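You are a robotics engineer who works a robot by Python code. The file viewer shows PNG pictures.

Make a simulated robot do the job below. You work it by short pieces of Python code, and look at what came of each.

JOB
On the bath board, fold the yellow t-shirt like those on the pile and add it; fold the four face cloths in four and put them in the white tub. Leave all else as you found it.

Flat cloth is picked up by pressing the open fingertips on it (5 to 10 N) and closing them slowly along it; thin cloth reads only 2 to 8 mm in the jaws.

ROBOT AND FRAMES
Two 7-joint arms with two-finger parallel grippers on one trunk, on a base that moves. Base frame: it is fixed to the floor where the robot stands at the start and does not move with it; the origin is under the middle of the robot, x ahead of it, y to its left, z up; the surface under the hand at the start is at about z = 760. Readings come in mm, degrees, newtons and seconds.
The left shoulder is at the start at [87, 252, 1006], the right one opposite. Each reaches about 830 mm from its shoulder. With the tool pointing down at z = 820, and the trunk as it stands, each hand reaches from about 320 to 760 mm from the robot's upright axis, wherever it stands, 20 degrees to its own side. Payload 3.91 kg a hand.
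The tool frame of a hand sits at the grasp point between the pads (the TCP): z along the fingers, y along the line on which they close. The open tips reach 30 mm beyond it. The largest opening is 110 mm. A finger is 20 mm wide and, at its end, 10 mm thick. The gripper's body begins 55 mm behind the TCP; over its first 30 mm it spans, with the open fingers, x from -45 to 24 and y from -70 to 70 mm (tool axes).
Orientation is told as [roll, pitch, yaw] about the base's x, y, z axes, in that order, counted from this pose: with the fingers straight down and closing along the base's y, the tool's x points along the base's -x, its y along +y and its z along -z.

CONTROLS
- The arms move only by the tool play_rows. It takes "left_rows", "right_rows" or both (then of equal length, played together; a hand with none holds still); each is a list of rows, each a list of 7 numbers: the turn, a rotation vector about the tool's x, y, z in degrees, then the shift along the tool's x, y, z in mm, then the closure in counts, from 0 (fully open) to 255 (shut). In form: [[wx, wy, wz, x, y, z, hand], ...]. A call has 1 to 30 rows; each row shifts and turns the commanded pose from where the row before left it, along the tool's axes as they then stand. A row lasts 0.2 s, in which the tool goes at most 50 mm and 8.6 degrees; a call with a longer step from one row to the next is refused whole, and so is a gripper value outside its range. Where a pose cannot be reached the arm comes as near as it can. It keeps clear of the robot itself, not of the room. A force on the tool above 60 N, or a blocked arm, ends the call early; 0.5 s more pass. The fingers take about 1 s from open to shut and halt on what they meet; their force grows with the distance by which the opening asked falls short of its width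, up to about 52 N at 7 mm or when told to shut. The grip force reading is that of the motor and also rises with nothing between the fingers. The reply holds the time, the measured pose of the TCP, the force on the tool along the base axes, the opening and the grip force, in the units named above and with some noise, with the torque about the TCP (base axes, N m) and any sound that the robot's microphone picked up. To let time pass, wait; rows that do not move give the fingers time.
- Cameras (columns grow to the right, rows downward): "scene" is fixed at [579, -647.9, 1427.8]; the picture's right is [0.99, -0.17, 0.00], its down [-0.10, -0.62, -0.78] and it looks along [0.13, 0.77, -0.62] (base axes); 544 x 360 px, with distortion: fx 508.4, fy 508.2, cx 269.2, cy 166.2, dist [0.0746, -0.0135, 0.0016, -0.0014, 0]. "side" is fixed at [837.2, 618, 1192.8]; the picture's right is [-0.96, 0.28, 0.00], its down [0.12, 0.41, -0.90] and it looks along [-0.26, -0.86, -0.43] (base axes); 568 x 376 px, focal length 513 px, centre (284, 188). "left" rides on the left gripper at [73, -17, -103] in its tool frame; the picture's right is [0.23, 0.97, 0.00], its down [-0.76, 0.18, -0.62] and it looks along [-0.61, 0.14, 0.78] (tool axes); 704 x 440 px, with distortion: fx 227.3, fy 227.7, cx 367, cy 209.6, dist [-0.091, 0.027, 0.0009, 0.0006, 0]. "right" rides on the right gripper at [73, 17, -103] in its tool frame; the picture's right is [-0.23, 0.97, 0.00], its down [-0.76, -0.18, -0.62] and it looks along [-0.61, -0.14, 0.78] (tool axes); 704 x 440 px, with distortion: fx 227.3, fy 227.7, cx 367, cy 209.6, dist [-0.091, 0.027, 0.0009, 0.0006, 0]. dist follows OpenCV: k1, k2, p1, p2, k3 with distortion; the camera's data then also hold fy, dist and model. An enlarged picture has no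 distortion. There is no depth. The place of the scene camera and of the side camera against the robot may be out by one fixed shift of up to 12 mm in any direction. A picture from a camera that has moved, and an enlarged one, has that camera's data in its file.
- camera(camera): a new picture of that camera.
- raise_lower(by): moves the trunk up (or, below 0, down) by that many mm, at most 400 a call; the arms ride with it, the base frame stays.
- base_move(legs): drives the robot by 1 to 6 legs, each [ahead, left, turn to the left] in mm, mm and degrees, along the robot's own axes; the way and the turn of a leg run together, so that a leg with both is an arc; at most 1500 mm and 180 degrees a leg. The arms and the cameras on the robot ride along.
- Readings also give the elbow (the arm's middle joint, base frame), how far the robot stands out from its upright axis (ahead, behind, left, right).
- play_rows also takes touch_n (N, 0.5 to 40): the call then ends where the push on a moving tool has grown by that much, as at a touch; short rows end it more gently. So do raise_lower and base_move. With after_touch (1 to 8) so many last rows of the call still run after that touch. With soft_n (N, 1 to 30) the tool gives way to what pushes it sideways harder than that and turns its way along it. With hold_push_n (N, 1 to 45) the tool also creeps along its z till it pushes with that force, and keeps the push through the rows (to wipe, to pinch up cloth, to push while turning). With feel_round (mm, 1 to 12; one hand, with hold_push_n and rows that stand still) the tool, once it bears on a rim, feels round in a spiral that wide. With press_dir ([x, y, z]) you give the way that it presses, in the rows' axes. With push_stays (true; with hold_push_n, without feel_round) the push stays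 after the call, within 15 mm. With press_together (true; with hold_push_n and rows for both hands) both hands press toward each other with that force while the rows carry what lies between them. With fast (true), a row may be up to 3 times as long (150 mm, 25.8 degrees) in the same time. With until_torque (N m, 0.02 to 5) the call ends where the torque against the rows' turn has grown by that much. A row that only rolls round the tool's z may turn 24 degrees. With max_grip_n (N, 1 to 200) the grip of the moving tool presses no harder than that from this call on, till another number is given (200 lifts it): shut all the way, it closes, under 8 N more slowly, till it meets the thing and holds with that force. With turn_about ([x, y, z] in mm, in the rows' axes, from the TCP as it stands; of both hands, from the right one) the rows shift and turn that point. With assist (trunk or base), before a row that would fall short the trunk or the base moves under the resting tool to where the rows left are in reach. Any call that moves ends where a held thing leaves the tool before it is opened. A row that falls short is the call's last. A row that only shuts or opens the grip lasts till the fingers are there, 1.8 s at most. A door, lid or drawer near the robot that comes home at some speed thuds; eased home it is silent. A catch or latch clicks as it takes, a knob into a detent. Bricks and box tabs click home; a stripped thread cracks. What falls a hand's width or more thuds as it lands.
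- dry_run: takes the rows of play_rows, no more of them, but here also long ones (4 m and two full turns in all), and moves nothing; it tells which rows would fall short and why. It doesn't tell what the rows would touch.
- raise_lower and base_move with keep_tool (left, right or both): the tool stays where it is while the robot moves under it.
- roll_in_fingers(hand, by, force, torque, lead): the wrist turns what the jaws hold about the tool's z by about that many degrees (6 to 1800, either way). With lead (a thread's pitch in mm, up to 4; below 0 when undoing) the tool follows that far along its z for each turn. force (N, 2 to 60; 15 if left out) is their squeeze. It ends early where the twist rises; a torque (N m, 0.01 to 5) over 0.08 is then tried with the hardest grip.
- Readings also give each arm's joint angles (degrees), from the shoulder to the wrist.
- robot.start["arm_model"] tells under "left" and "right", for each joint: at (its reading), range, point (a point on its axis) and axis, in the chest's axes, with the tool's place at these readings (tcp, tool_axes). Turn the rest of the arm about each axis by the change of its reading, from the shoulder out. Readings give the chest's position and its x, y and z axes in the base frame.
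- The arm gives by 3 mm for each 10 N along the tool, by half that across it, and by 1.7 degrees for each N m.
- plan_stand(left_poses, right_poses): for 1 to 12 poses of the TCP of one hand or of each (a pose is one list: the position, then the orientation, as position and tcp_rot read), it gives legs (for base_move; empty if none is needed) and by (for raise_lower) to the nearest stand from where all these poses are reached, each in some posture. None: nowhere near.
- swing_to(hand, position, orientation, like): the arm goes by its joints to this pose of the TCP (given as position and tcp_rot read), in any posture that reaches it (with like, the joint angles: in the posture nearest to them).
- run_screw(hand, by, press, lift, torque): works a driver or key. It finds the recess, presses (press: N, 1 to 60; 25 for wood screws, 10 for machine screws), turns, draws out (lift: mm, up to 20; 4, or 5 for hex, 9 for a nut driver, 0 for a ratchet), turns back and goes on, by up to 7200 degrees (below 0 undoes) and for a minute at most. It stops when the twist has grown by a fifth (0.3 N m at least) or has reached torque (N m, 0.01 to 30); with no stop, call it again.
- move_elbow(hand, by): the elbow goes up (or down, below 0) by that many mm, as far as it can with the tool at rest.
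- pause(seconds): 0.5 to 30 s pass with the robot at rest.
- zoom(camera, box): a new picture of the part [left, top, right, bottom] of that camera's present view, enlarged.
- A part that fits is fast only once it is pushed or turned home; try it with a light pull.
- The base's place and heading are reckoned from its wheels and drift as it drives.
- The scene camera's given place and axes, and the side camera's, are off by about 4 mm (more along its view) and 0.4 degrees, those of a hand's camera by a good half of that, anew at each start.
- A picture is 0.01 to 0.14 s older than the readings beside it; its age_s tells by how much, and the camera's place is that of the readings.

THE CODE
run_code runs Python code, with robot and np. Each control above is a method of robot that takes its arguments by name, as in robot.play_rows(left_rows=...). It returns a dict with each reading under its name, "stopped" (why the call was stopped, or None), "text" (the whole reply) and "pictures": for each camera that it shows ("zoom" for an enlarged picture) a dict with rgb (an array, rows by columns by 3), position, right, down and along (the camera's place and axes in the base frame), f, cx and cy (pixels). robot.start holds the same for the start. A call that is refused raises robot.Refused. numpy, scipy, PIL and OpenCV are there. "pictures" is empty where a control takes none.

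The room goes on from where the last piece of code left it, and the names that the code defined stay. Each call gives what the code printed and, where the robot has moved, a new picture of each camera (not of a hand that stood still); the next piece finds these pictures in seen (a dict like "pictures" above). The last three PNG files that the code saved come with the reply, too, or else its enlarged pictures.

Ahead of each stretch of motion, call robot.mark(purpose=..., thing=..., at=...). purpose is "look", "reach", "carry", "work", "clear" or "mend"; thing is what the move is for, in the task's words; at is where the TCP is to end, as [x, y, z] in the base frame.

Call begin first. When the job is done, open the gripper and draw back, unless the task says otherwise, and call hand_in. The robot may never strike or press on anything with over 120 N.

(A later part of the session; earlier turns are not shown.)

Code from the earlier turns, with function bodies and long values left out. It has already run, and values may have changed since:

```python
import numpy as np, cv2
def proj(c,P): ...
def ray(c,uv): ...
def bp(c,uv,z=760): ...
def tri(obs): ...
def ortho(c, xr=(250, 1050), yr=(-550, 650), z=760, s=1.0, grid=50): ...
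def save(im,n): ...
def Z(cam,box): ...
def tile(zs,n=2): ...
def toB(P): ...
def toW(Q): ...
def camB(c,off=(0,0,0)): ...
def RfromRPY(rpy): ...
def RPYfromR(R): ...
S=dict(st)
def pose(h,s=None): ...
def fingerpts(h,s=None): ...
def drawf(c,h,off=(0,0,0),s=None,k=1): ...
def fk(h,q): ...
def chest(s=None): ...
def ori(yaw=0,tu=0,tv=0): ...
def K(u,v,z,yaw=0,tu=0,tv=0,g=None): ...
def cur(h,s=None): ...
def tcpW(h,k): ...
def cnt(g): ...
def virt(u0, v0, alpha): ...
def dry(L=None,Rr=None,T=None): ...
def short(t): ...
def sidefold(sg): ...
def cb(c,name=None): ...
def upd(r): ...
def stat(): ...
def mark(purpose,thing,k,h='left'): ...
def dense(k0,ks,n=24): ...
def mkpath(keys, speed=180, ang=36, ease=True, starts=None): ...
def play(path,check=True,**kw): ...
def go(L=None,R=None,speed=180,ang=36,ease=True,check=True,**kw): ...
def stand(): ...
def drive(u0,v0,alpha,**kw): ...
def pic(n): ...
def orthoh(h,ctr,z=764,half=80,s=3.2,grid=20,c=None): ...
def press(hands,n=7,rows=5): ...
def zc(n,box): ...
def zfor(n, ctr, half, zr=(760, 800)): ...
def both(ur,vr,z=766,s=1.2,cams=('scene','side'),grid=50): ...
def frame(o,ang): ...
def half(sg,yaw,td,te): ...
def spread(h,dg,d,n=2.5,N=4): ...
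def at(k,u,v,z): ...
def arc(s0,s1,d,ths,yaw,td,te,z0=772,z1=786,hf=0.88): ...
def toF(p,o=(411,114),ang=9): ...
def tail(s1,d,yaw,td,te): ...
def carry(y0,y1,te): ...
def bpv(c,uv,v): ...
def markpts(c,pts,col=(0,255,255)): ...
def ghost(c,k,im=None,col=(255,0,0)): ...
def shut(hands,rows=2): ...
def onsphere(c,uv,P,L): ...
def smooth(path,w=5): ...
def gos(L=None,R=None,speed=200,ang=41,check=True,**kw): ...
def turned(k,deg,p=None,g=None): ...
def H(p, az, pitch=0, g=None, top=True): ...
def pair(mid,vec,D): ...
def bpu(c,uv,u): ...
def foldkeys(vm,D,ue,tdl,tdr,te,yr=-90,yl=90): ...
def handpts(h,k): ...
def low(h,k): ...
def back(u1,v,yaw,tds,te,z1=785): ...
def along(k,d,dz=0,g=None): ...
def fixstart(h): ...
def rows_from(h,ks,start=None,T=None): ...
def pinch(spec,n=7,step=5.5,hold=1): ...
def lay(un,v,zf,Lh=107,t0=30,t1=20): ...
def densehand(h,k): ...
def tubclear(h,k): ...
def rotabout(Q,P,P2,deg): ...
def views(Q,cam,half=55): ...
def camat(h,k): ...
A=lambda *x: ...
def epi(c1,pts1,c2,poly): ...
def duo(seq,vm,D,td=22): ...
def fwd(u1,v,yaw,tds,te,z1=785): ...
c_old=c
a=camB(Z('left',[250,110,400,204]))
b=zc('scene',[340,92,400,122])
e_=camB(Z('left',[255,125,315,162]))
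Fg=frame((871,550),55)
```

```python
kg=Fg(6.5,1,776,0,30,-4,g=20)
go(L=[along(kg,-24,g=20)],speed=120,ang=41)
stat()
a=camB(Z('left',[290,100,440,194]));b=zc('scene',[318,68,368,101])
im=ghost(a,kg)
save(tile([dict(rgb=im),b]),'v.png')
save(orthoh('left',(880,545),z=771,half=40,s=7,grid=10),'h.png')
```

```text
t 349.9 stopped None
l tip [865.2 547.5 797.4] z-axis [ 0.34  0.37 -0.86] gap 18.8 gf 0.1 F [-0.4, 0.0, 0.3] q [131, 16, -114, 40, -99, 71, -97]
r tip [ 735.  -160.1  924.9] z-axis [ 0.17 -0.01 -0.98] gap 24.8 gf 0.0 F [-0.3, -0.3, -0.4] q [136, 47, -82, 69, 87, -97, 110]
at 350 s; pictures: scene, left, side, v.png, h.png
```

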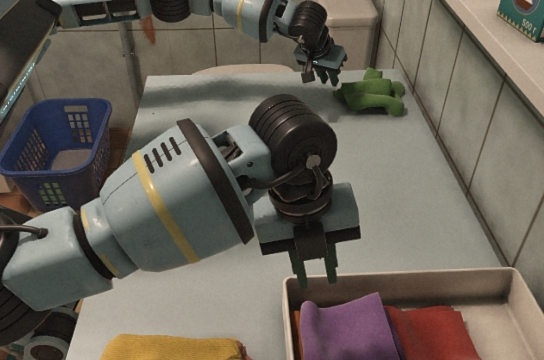

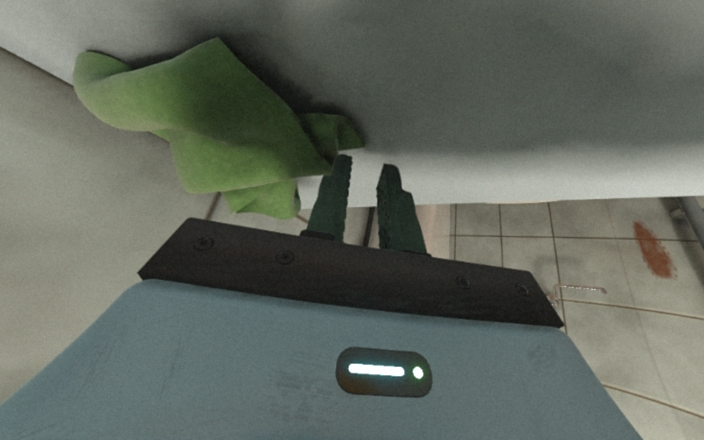

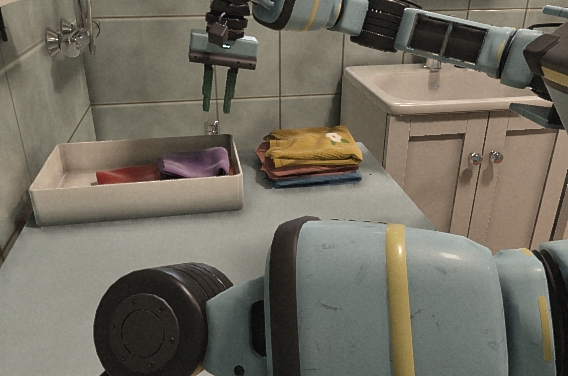

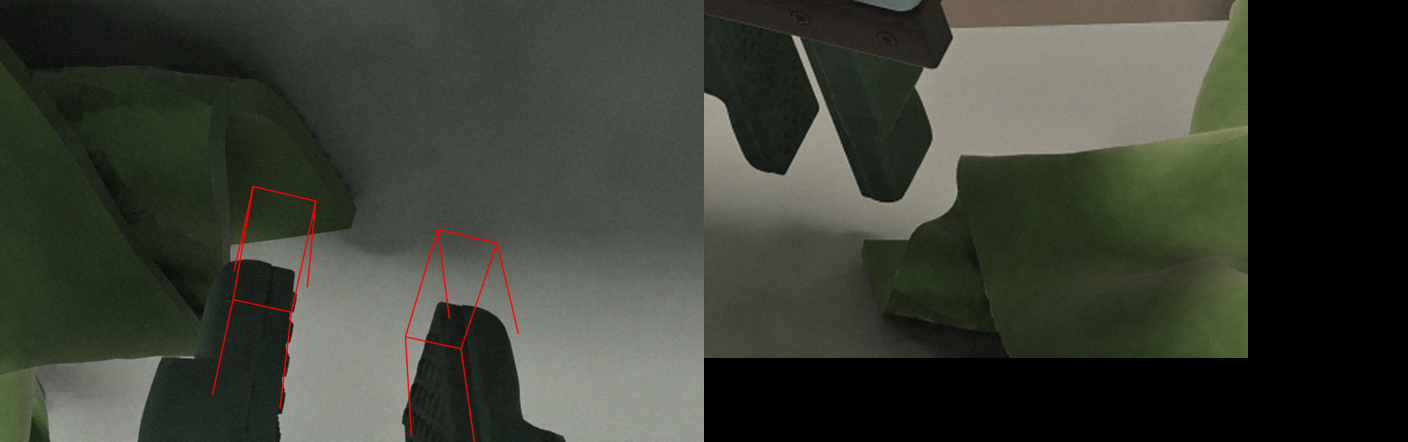

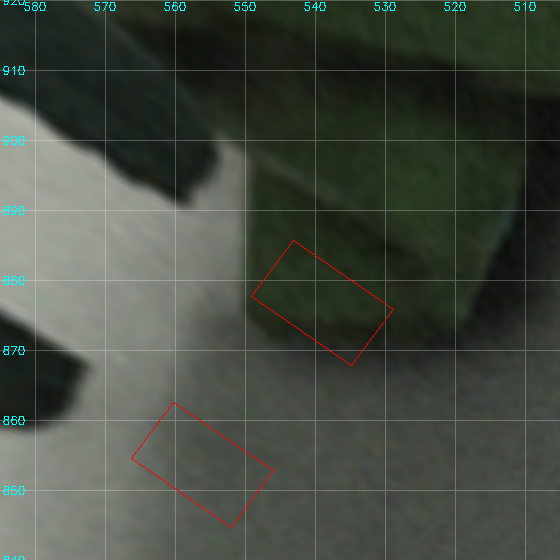

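```python
kg=Fg(7,-3,776,0,30,-4,g=20)
go(L=[along(kg,-5,g=20)],speed=60)
press(['left'],7,5);stat()
a0=camB(Z('left',[290,110,440,204]))
mark('work','pinch up the corner of the green face cloth',kg,'left')
pinch({'left':(0.82*0.3,-0.57*0.3)},n=7,step=4.5);stat()
a=camB(Z('left',[290,110,440,204]));b=zc('scene',[318,73,368,106])
save(tile([a0,a,b]),'v.png')
```

```text
t 352.4 stopped None
l tip [879.4 555.2 773. ] z-axis [ 0.34  0.36 -0.87] gap 18.8 gf 0.0 F [-2.0, -0.4, 5.8] q [126, 10, -112, 24, -97, 68, -106]
r tip [ 734.7 -160.4  925. ] z-axis [ 0.17 -0.01 -0.98] gap 24.8 gf 0.1 F [-0.3, -0.3, -0.5] q [136, 47, -82, 69, 87, -97, 110]
t 354.3 stopped None
l tip [881.2 556.4 773.2] z-axis [ 0.35  0.36 -0.86] gap 0.0 gf 39.8 F [-1.4, -1.0, 7.1] q [126, 10, -112, 23, -97, 67, -107]
r tip [ 734.5 -160.5  925.1] z-axis [ 0.17 -0.01 -0.98] gap 24.8 gf 0.0 F [-0.4, -0.2, -0.4] q [136, 47, -82, 69, 87, -97, 110]
at 354 s; pictures: scene, left, side, v.png
```

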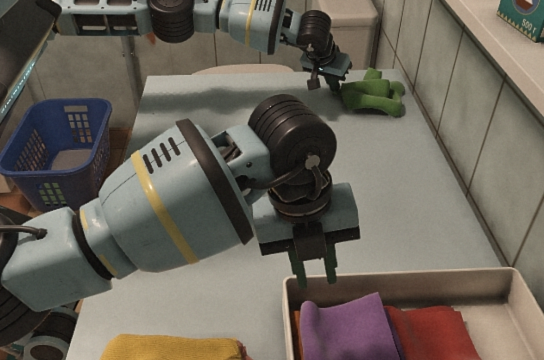

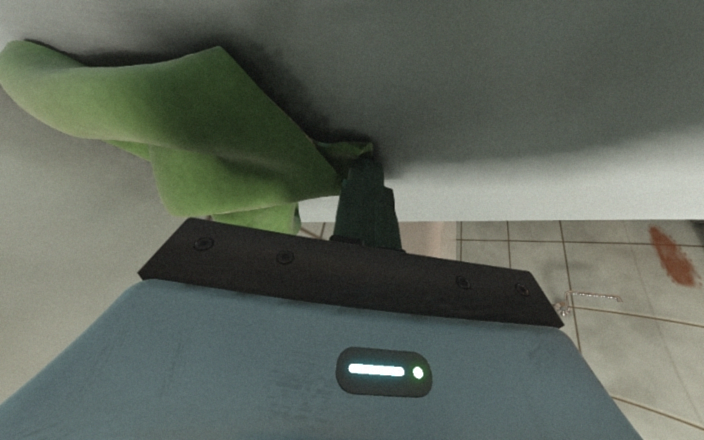

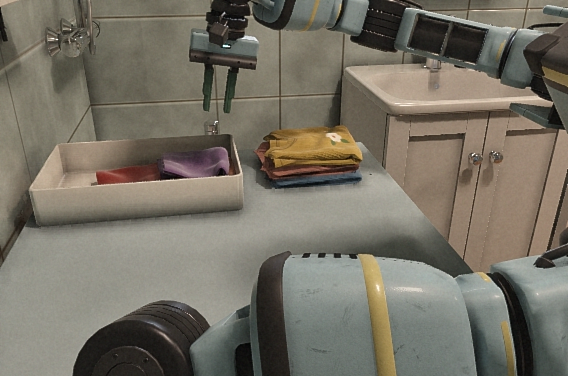

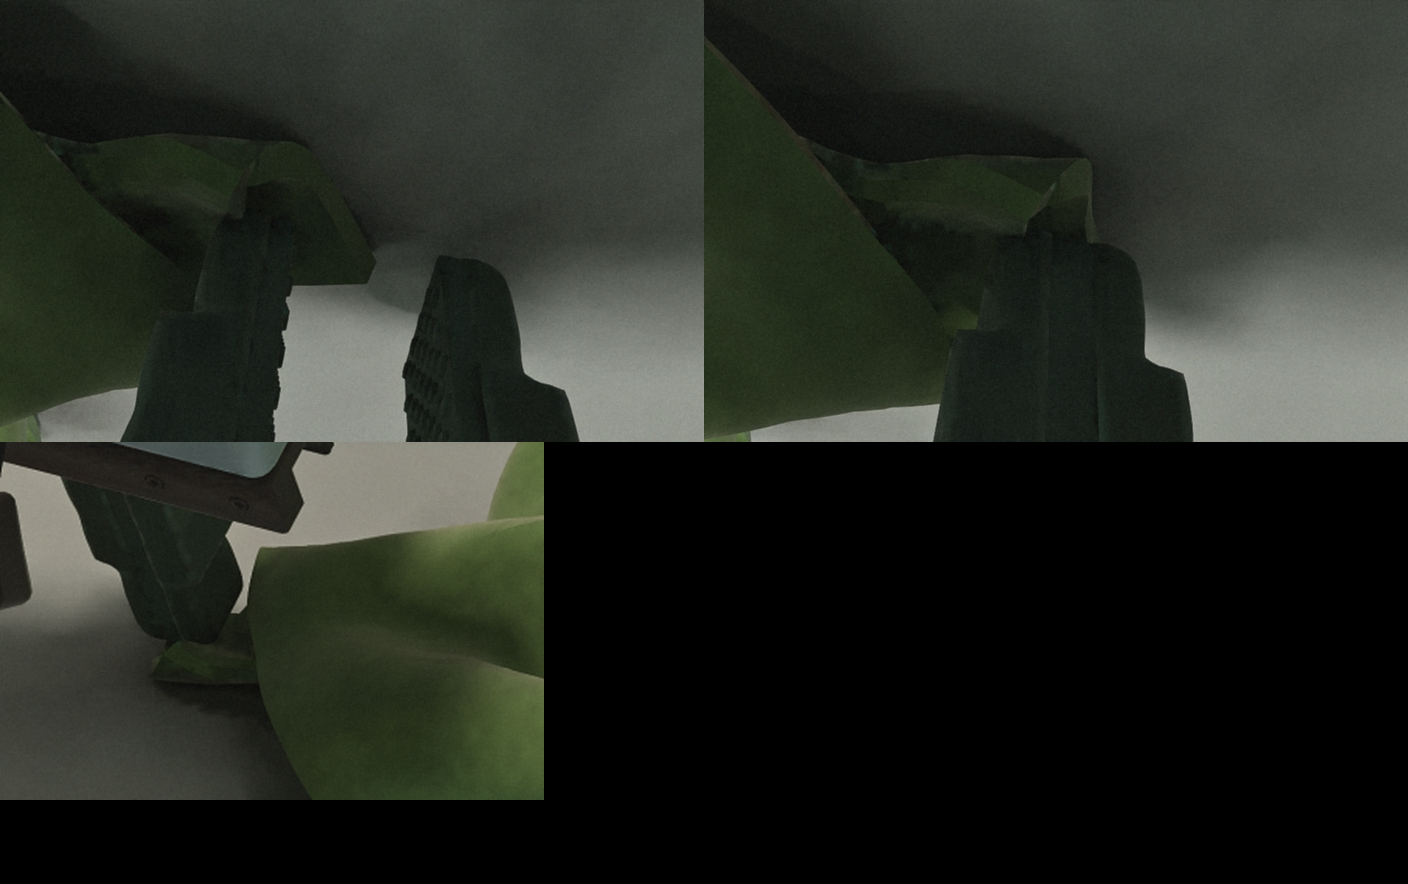

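```python
l0=cur('left')
mark('mend','corner of the green face cloth',along(l0,-35),'left')
go(L=[along(l0,-14,g=0),along(l0,-36,g=26)],speed=80)
stat()
a=camB(Z('left',[280,80,440,180]));b=zc('scene',[318,73,368,106])
save(tile([a,b]),'v.png')
save(orthoh('left',(880,540),z=771,half=45,s=6.5,grid=10),'h.png')
```

```text
t 355.6 stopped None
l tip [868.7 544.2 803.5] z-axis [ 0.34  0.37 -0.86] gap 26.0 gf 0.0 F [-0.3, -0.1, 0.1] q [131, 15, -113, 37, -99, 71, -100]
r tip [ 735.1 -160.1  925.1] z-axis [ 0.17 -0.01 -0.98] gap 24.8 gf 0.0 F [-0.5, -0.3, -0.4] q [136, 47, -82, 69, 87, -97, 110]
at 356 s; pictures: scene, left, side, v.png, h.png
```

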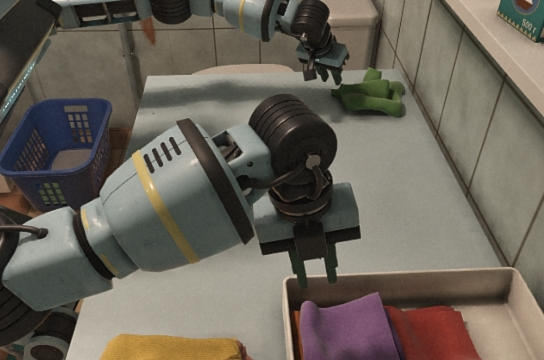

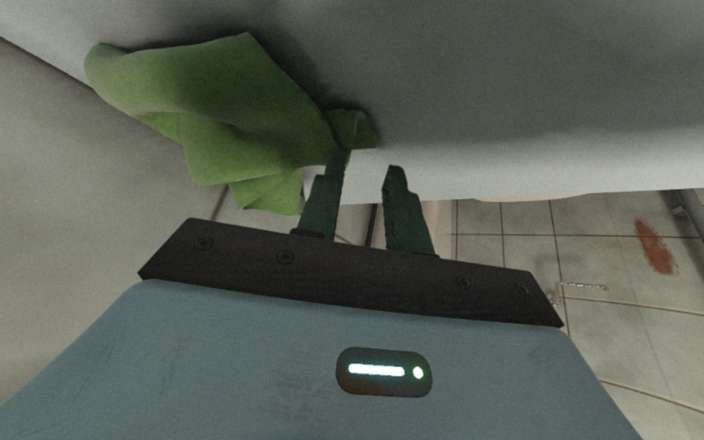

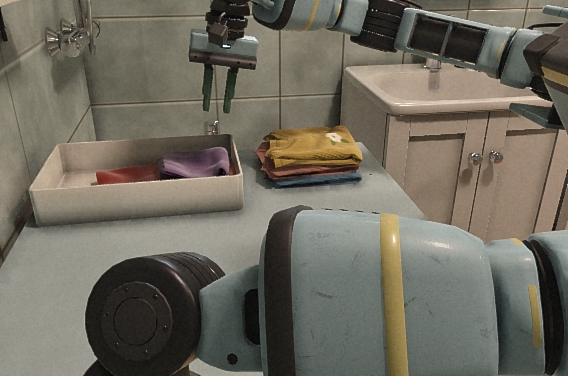

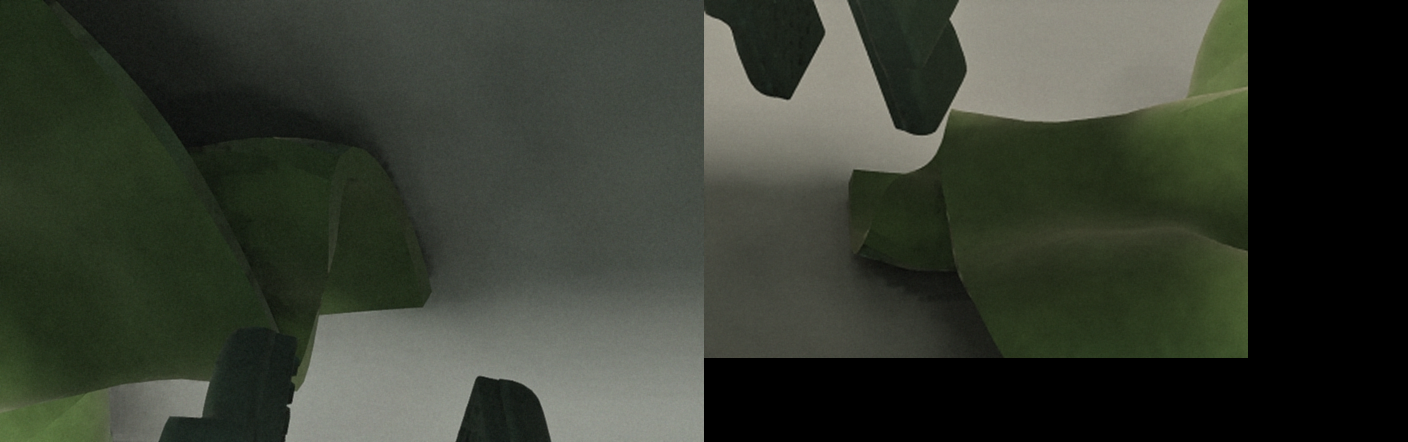

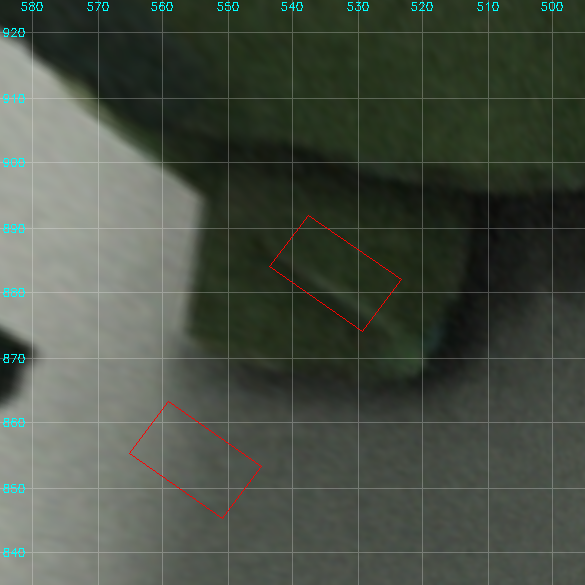

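```python
Fg=frame((875,520),12)
kg=Fg(9,0,774,0,28,3,g=37)
L=[along(kg,-30,g=37),along(kg,-8,g=37)]
print(short(dry(L+[along(kg,4)])))
mark('reach','fold beside the corner of the green face cloth',kg,'left')
go(L=L[:1],speed=120,ang=41)
a=camB(Z('left',[270,90,450,203]));b=zc('scene',[318,73,368,106])
save(tile([dict(rgb=ghost(a,kg)),b]),'v.png');stat()
```

```text
every row is in reach
t 357.5 stopped None
l tip [870.2 517.3 800.4] z-axis [ 0.44  0.14 -0.88] gap 37.2 gf 0.1 F [-0.3, 0.3, 0.3] q [132, 23, -109, 51, -96, 62, -136]
r tip [ 735.1 -160.1  924.9] z-axis [ 0.17 -0.01 -0.98] gap 24.8 gf 0.2 F [-0.5, -0.2, -0.4] q [136, 47, -82, 69, 87, -97, 110]
at 357 s; pictures: scene, left, side, v.png
```

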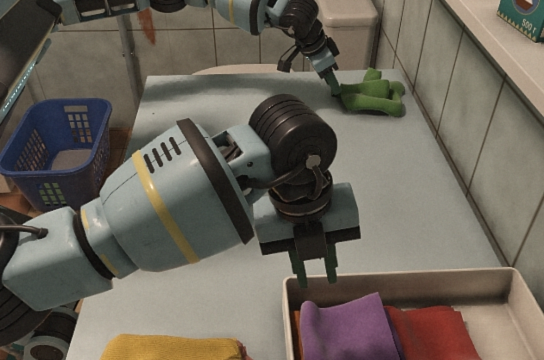

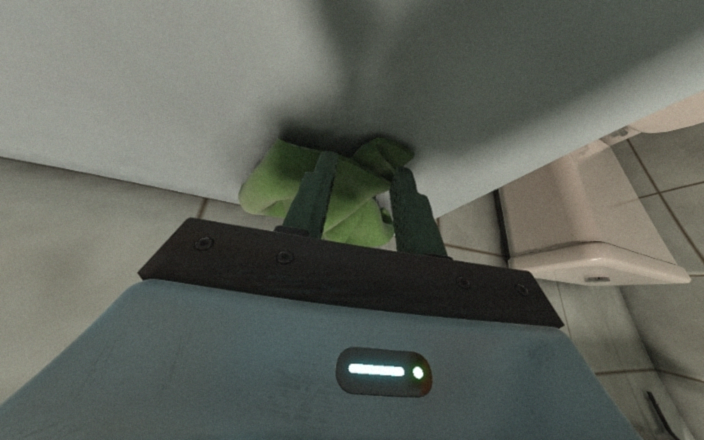

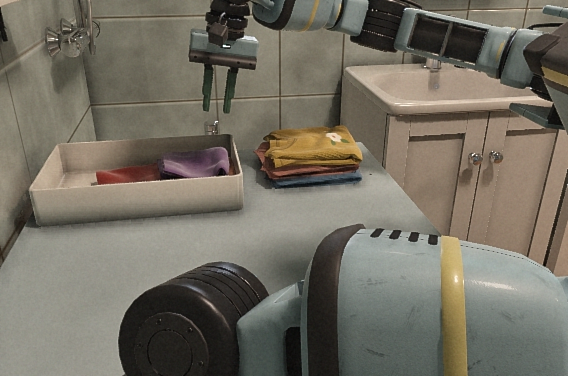

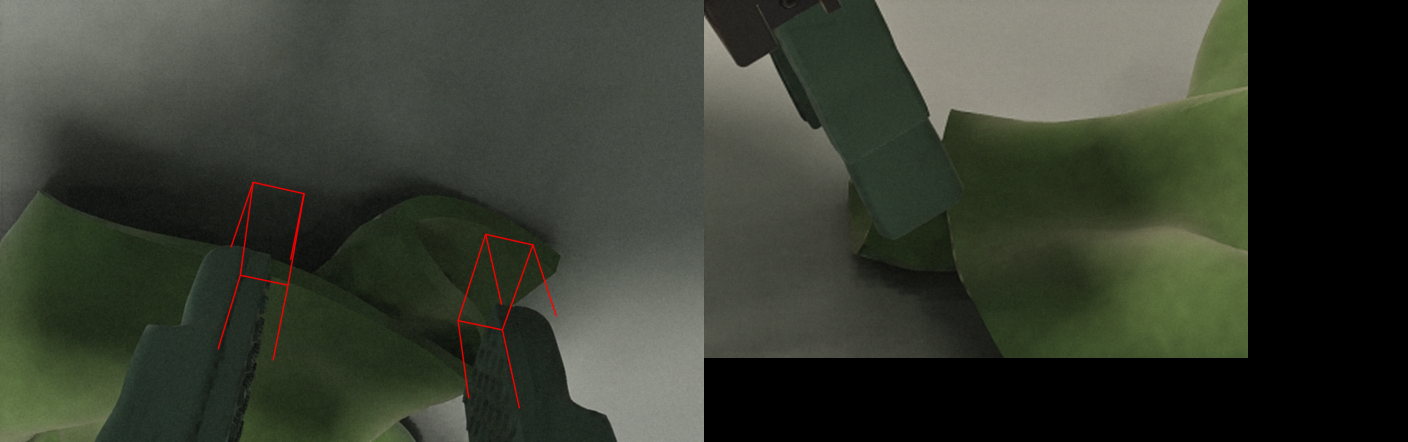

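```python
kg=Fg(8,3,774,0,28,3,g=37)
go(L=[along(kg,-6,g=37)],speed=70)
press(['left'],5,4)
mark('work','pinch up the green face cloth',kg,'left')
pinch({'left':(-0.1,0.5)},n=5,step=6);stat()
a0=camB(Z('left',[290,110,440,204]))
if S['left_finger_gap']>1.2:
    l0=cur('left')
    go(L=[at(l0,l0['p'][0]-6,l0['p'][1],800),K(845,515,875,12,27,0)],speed=130);stat()
a=camB(Z('left',[240,50,480,200]));b=zc('scene',[290,40,420,126])
save(tile([a0,a,b]),'v.png')
```

```text
t 361.6 stopped None
l tip [882.6 533.8 772.6] z-axis [ 0.45  0.16 -0.88] gap 4.2 gf 52.4 F [-1.4, -0.5, 5.3] q [128, 21, -108, 43, -96, 59, -140]
r tip [ 734.7 -160.3  925.2] z-axis [ 0.17 -0.01 -0.98] gap 24.8 gf 0.0 F [-0.5, -0.3, -0.4] q [136, 47, -82, 69, 87, -97, 110]
t 363.2 stopped None
l tip [844.4 515.8 875.2] z-axis [ 0.45 -0.   -0.89] gap 4.0 gf 51.8 F [-0.1, 0.0, 0.0] q [138, 32, -103, 61, -91, 66, -137]
r tip [ 735.2 -160.2  924.9] z-axis [ 0.17 -0.01 -0.98] gap 24.8 gf 0.0 F [-0.4, -0.2, -0.3] q [136, 47, -82, 69, 87, -97, 110]
at 363 s; pictures: scene, left, side, v.png
```

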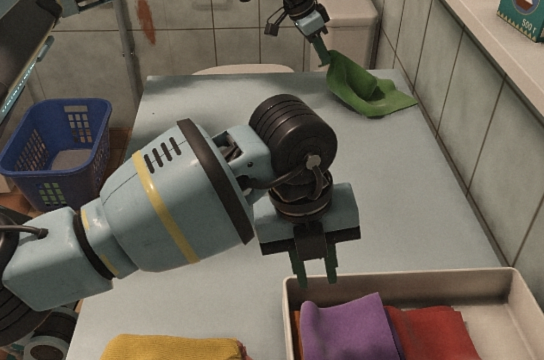

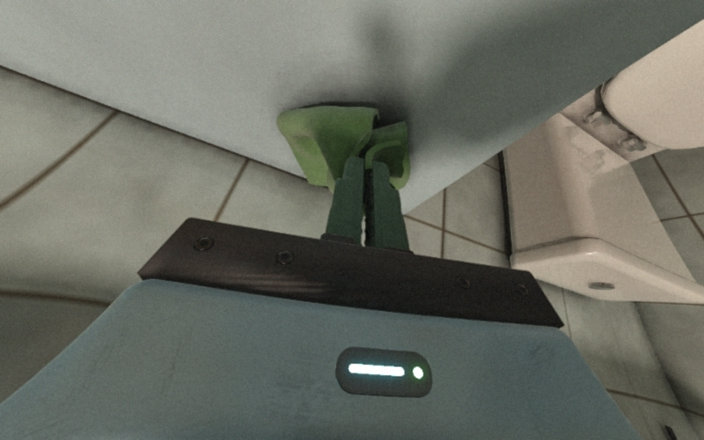

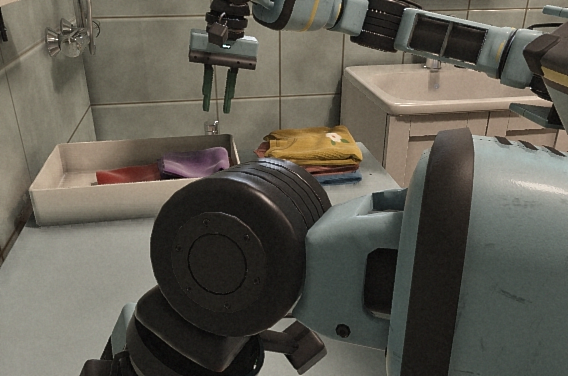

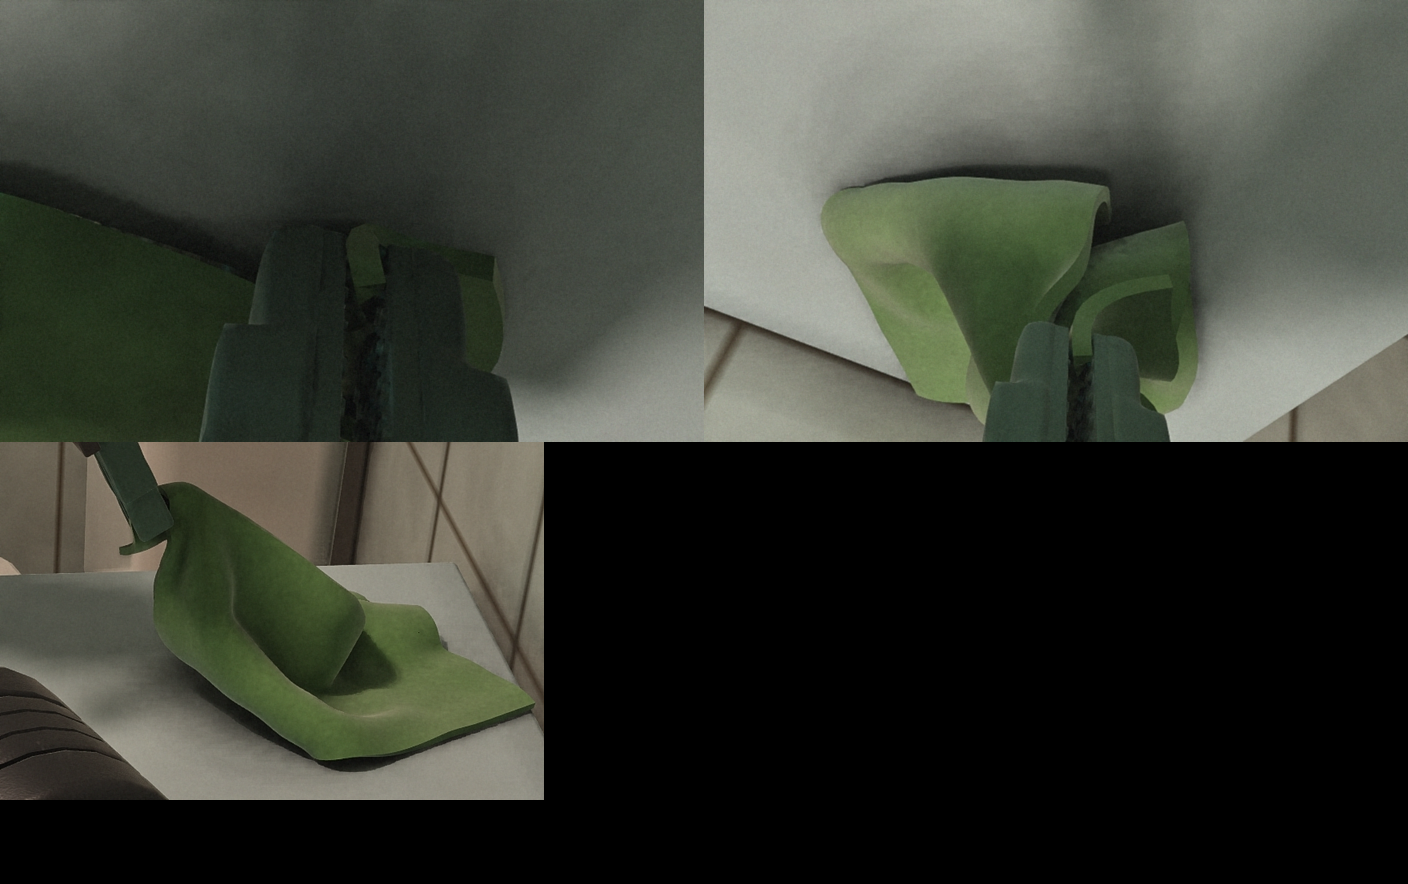

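```python
L=[K(805,495,960,14,25,0),K(735,455,1045,18,22,2),K(645,400,1096,22,20,5)]
Rr=[K(690,-90,935,-88,8,12,g=30),H((630,20,930),86,-55,g=34),H((580,130,915),82,-30,g=36)]
print(short(dry(L,Rr)))
mark('work','lift the green face cloth',L[-1],'left')
gos(L=L,R=Rr,speed=170)
stat();print(toB(S['right_elbow']))
a=zfor('scene',(650,400),(110,110),(760,1120));b=pic('side');c=pic('left');d=pic('right')
save(tile([a,b,c,d]),'v.png')
```

```text
every row is in reach
t 366.6 stopped None
l tip [ 644.7  400.7 1095.3] z-axis [ 0.35  0.08 -0.93] gap 4.0 gf 52.1 F [-0.2, -0.2, -0.2] q [163, 30, -92, 87, -78, 101, -102]
r tip [579.  130.  916.1] z-axis [ 0.11  0.86 -0.5 ] gap 36.8 gf 0.1 F [0.1, -0.1, -0.7] q [110, 59, -67, 117, 117, -49, 146]
[ 361.41863702 -293.13916288  965.        ]
at 367 s; pictures: scene, right, left, side, v.png
```

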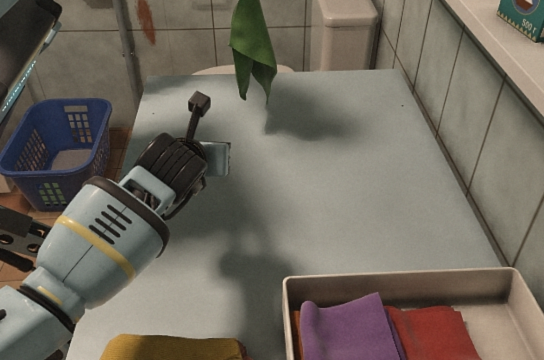

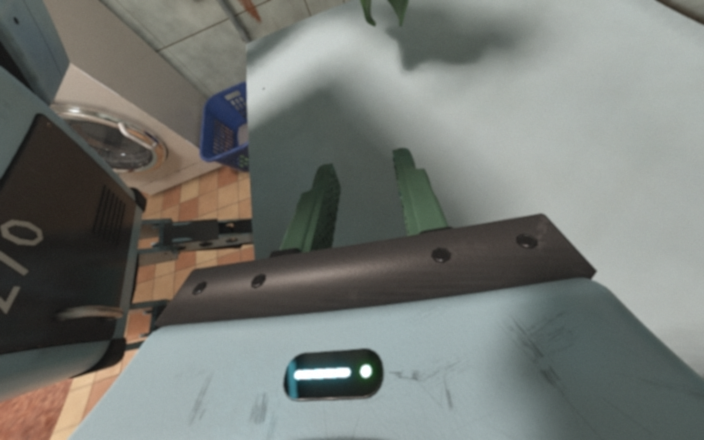

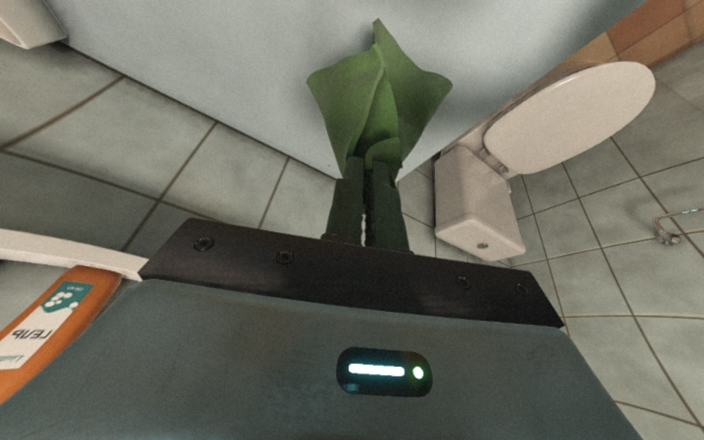

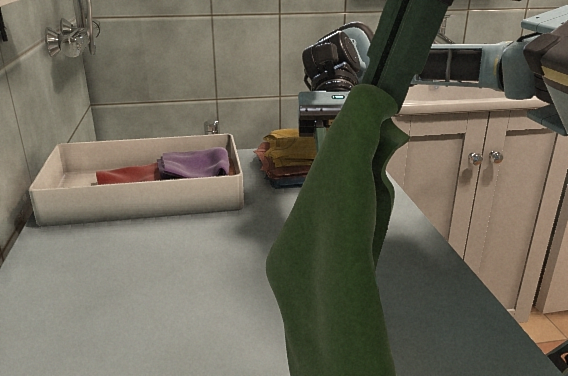

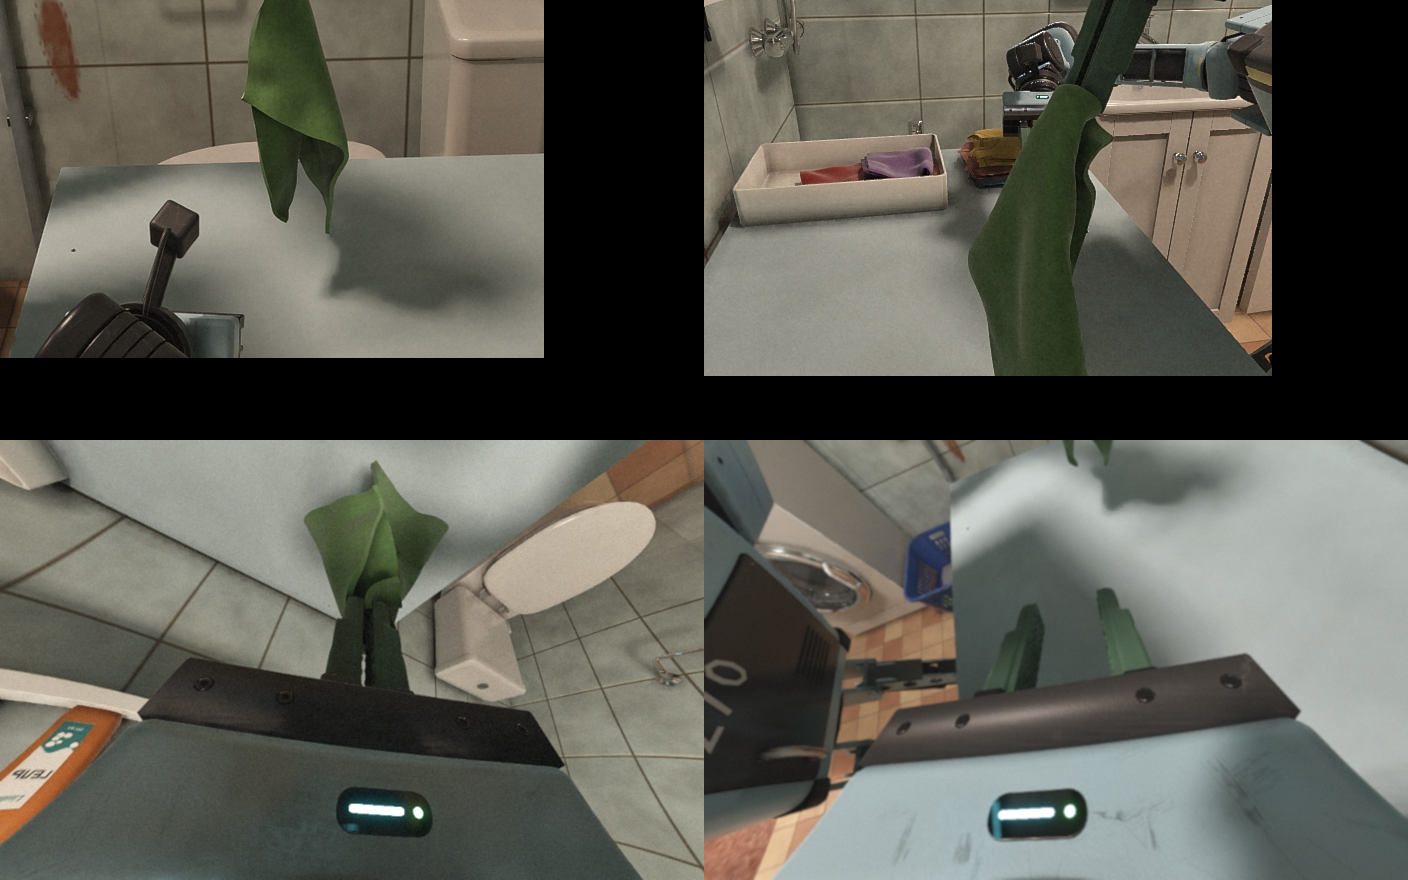

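```python
a=zc('side',[310,65,450,200]);b=camB(Z('left',[290,10,470,190]));c=zc('scene',[205,0,305,110]);d=camB(Z('right',[330,0,440,68]))
save(tile([a,b,c,d]),'v.png')
```

```text
at 371 s; pictures: v.png
```

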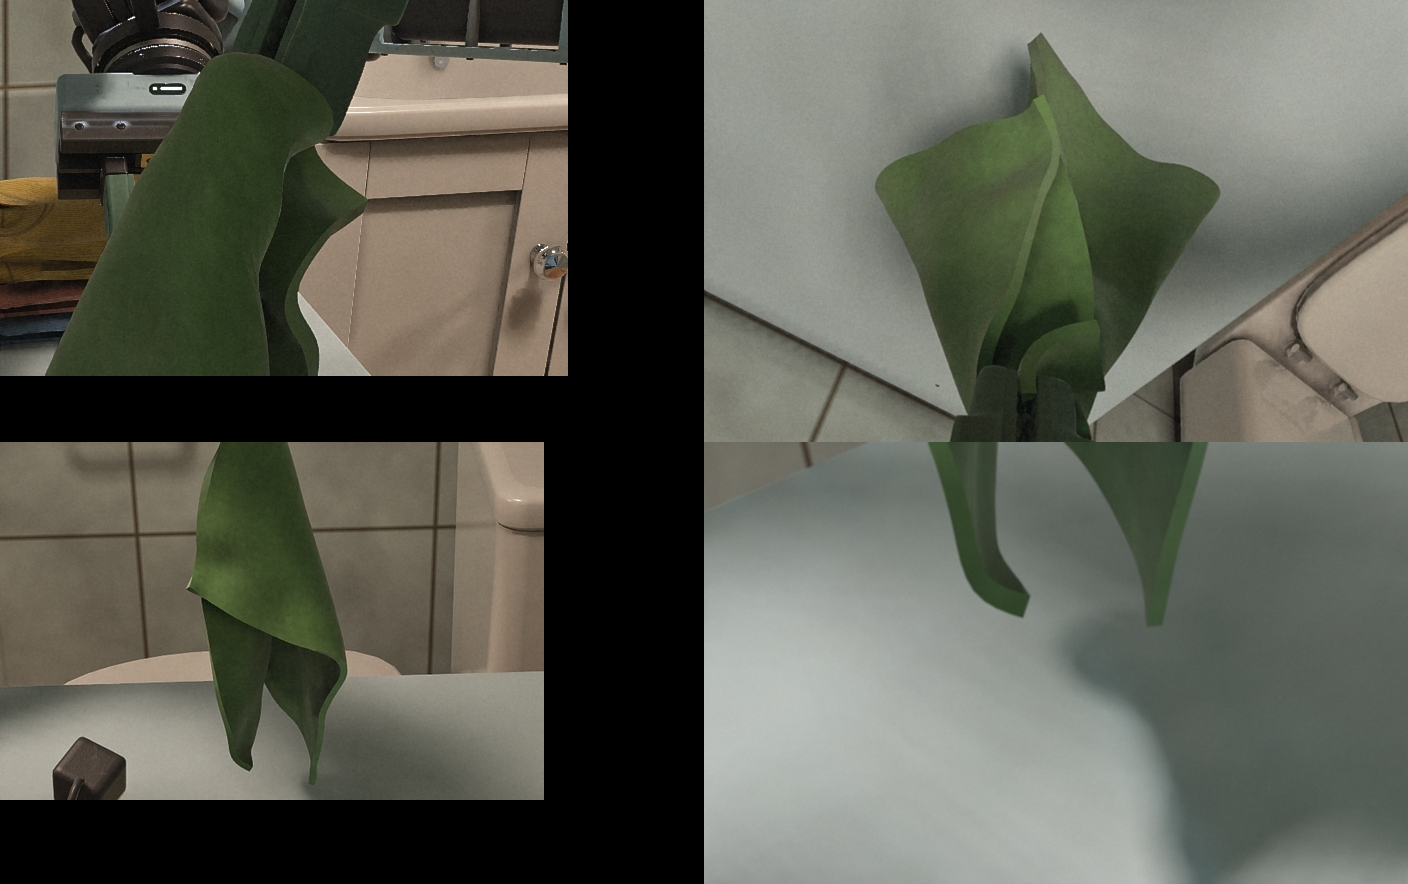

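```python
print('G0',tri([(c,A(190,145)),(b,A(336,97))]))
print('G4',tri([(c,A(248,328)),(d,A(321,163))]),tri([(c,A(248,328)),(b,A(333,36))]))
print('G5',tri([(c,A(312,341)),(d,A(451,183))]))
print('edge C');epi(c,[(190,145),(215,163),(245,183),(280,198),(315,208),(340,222)],b,[(336,97),(310,117),(265,126),(225,145),(190,160),(173,180)])
print('edge A');epi(c,[(190,145),(198,120),(198,80),(203,45),(215,10)],b,[(336,97),(350,130),(352,165),(330,215),(312,275),(287,335),(280,365)])
print('inner edge');epi(c,[(248,328),(232,310),(220,260),(210,200),(203,160)],b,[(333,36),(331,80),(345,130),(375,215),(390,280),(395,320)])
```

```text
G0 (array([619.8510509 , 373.28544042, 986.57809514]), [1.492230818728212, 1.49223081872819])
G4 (array([649.11364799, 362.64034895, 868.07907565]), [4.110090978905654, 4.110090978905876]) (array([650.05469109, 373.82842013, 856.6037682 ]), [0.02918742142612781, 0.029187421426140323])
G5 (array([693.22456151, 419.65623754, 821.24551046]), [3.5472821886572943, 3.547282188657209])
edge C
(190, 145) [619.9 373.3 986.6] 1.5
(215, 163) [633.1 372.7 974.1] 0.1
(245, 183) [651.  363.  965.3] 0.0
(280, 198) [671.8 350.4 961.2] 0.0
(315, 208) [692.3 338.2 960.3] 0.0
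(340, 222) [707.2 335.7 952. ] 0.1
edge A
(190, 145) [619.9 373.3 986.6] 1.5
(198, 120) [623.7 383.  997.4] 0.0
(198, 80) [ 624.8  384.9 1021.8] 0.0
(203, 45) [ 628.6  383.4 1043.8] 0.1
(215, 10) [ 636.5  384.6 1064.2] 0.1
inner edge
(248, 328) [650.1 373.8 856.6] 0.0
(232, 310) [642.4 372.  872.6] 2.5
(220, 260) [633.8 369.9 909.2] 0.1
(210, 200) [629.1 371.8 949.9] 0.1
(203, 160) [625.8 375.  975.1] 0.0
at 371 s; pictures: none, as the robot has not moved
```

```python
L=[K(645,400,1125,22,23,5)]
Rr=[H((615,215,905),85,-12,g=36),H((640,290,895),86,0,g=36)]
print(short(dry([K(645,400,1110,22,21.5,5)]+L,Rr)))
mark('reach','a low corner of the green face cloth',H((648,388,895),86,0),'right')
gos(L=[K(645,400,1110,22,21.5,5)]+L,R=Rr,speed=150)
stat();print(toB(S['right_elbow']))
a=camB(Z('right',[290,20,490,170]));b=camB(Z('left',[290,0,470,150]));c=zc('scene',[205,20,305,120]);d=pic('side')
save(tile([a,b,c,d]),'v.png')
```

```text
every row is in reach
t 373.1 stopped None
l tip [ 645.   400.  1124.9] z-axis [ 0.38  0.09 -0.92] gap 4.0 gf 52.0 F [-0.4, -0.4, -0.2] q [166, 29, -91, 84, -78, 103, -104]
r tip [640.4 289.4 895.5] z-axis [ 0.07  1.   -0.  ] gap 36.8 gf 0.0 F [0.2, -0.4, -1.2] q [89, 28, -58, 95, 128, -35, 114]
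[ 424.47424573 -158.45066964  839.        ]
at 373 s; pictures: scene, right, left, side, v.png
```

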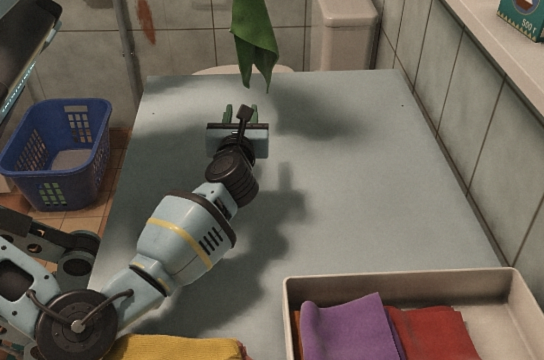

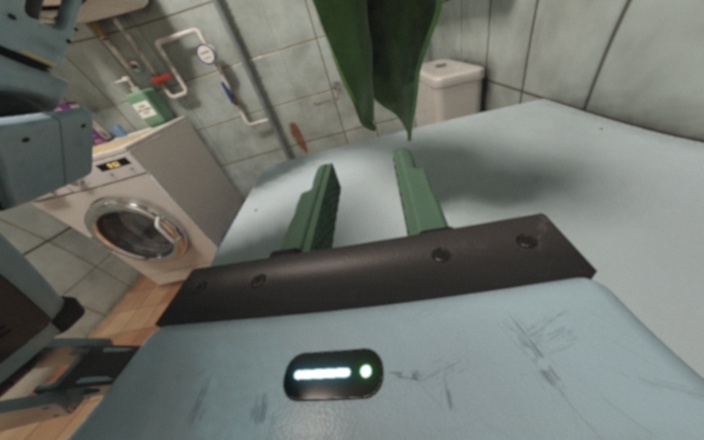

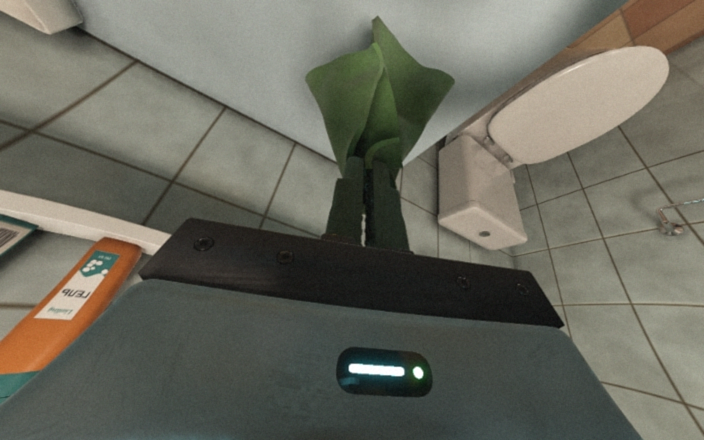

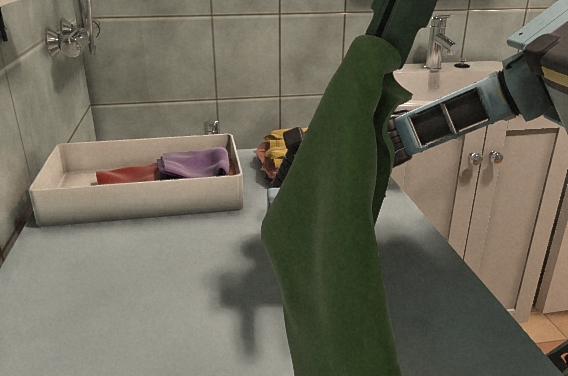

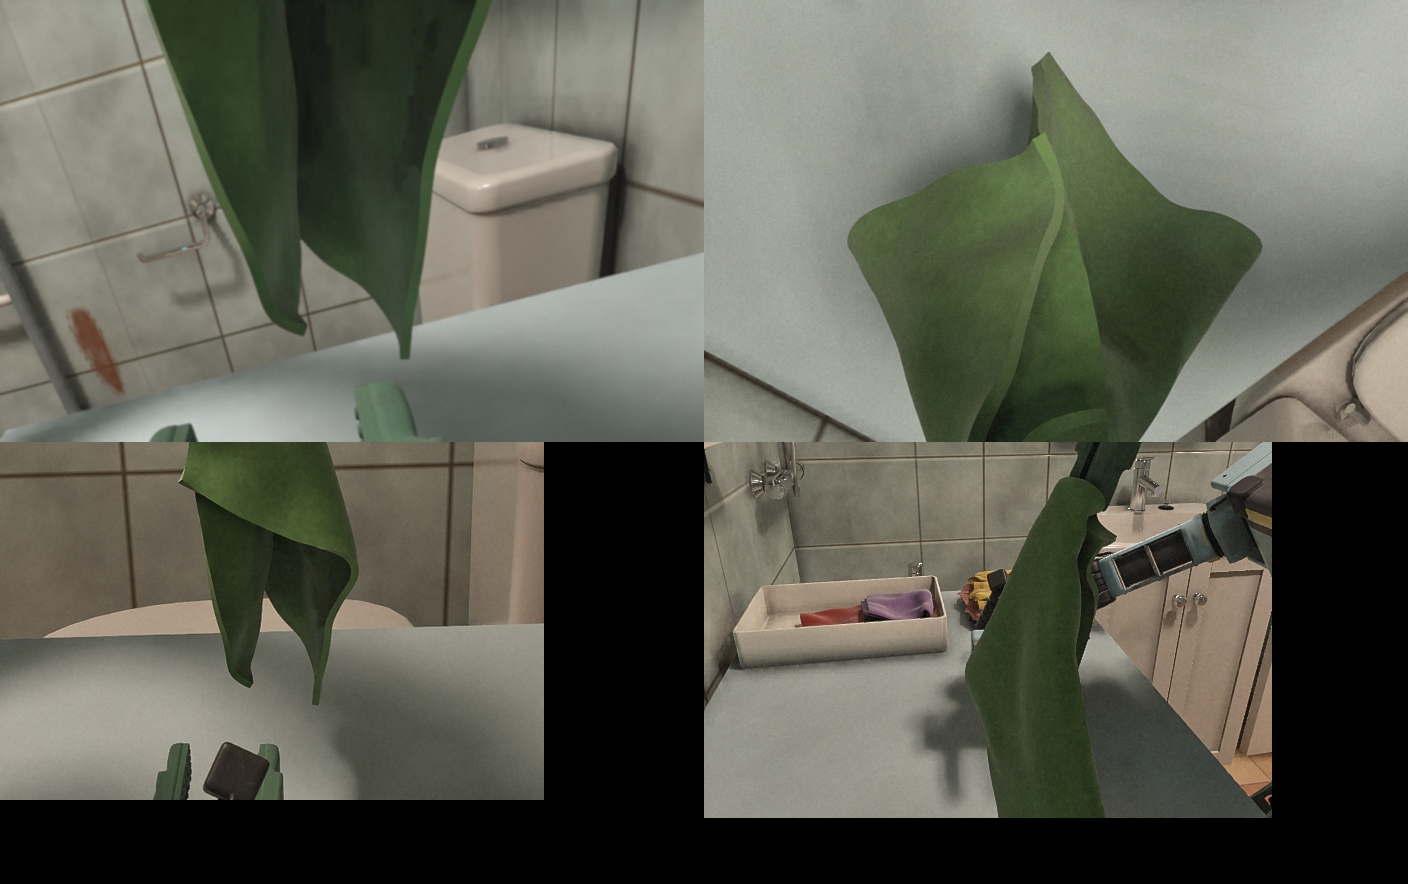

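```python
a=zc('scene',[20,260,260,360]);b=zc('side',[240,105,420,200])
save(tile([a,b]),'v.png')
```

```text
at 373 s; pictures: v.png
```

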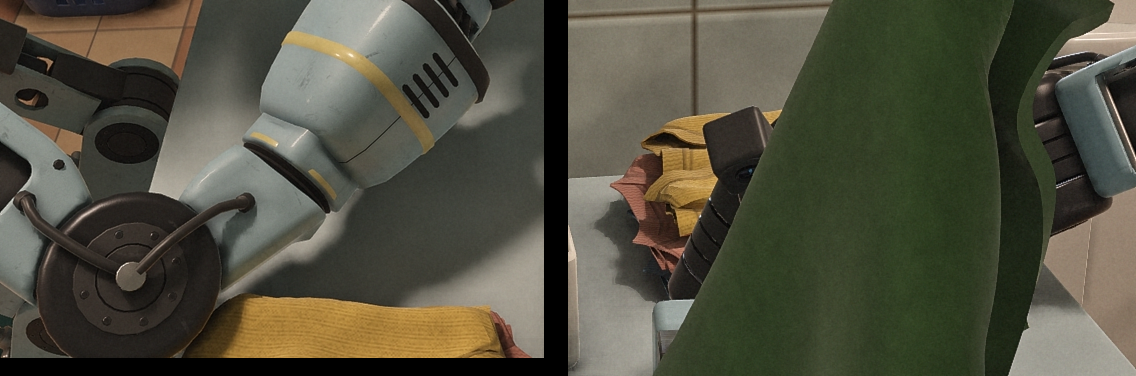

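```python
mark('mend','keep the elbow off the shirt pile',cur('right'),'right')
drive(48,272,0)
stat();print(toB(S['right_elbow']))
a=zc('scene',[20,260,260,360]);b=zc('side',[240,105,420,200])
save(tile([a,b]),'v.png')
```

```text
stand [4.790e+01 2.707e+02 1.000e-01] None
t 374.6 stopped None
l tip [ 611.  442. 1125.] z-axis [ 0.39  0.09 -0.92] gap 4.0 gf 51.3 F [-0.2, -0.2, -0.2] q [166, 29, -91, 84, -78, 103, -104]
r tip [606.7 331.6 895.5] z-axis [ 0.07  1.   -0.  ] gap 36.8 gf 0.1 F [0.0, -0.1, -1.1] q [89, 28, -58, 95, 128, -35, 114]
[ 389.98516292 -116.33994456  839.1       ]
at 375 s; pictures: scene, right, left, side, v.png
```

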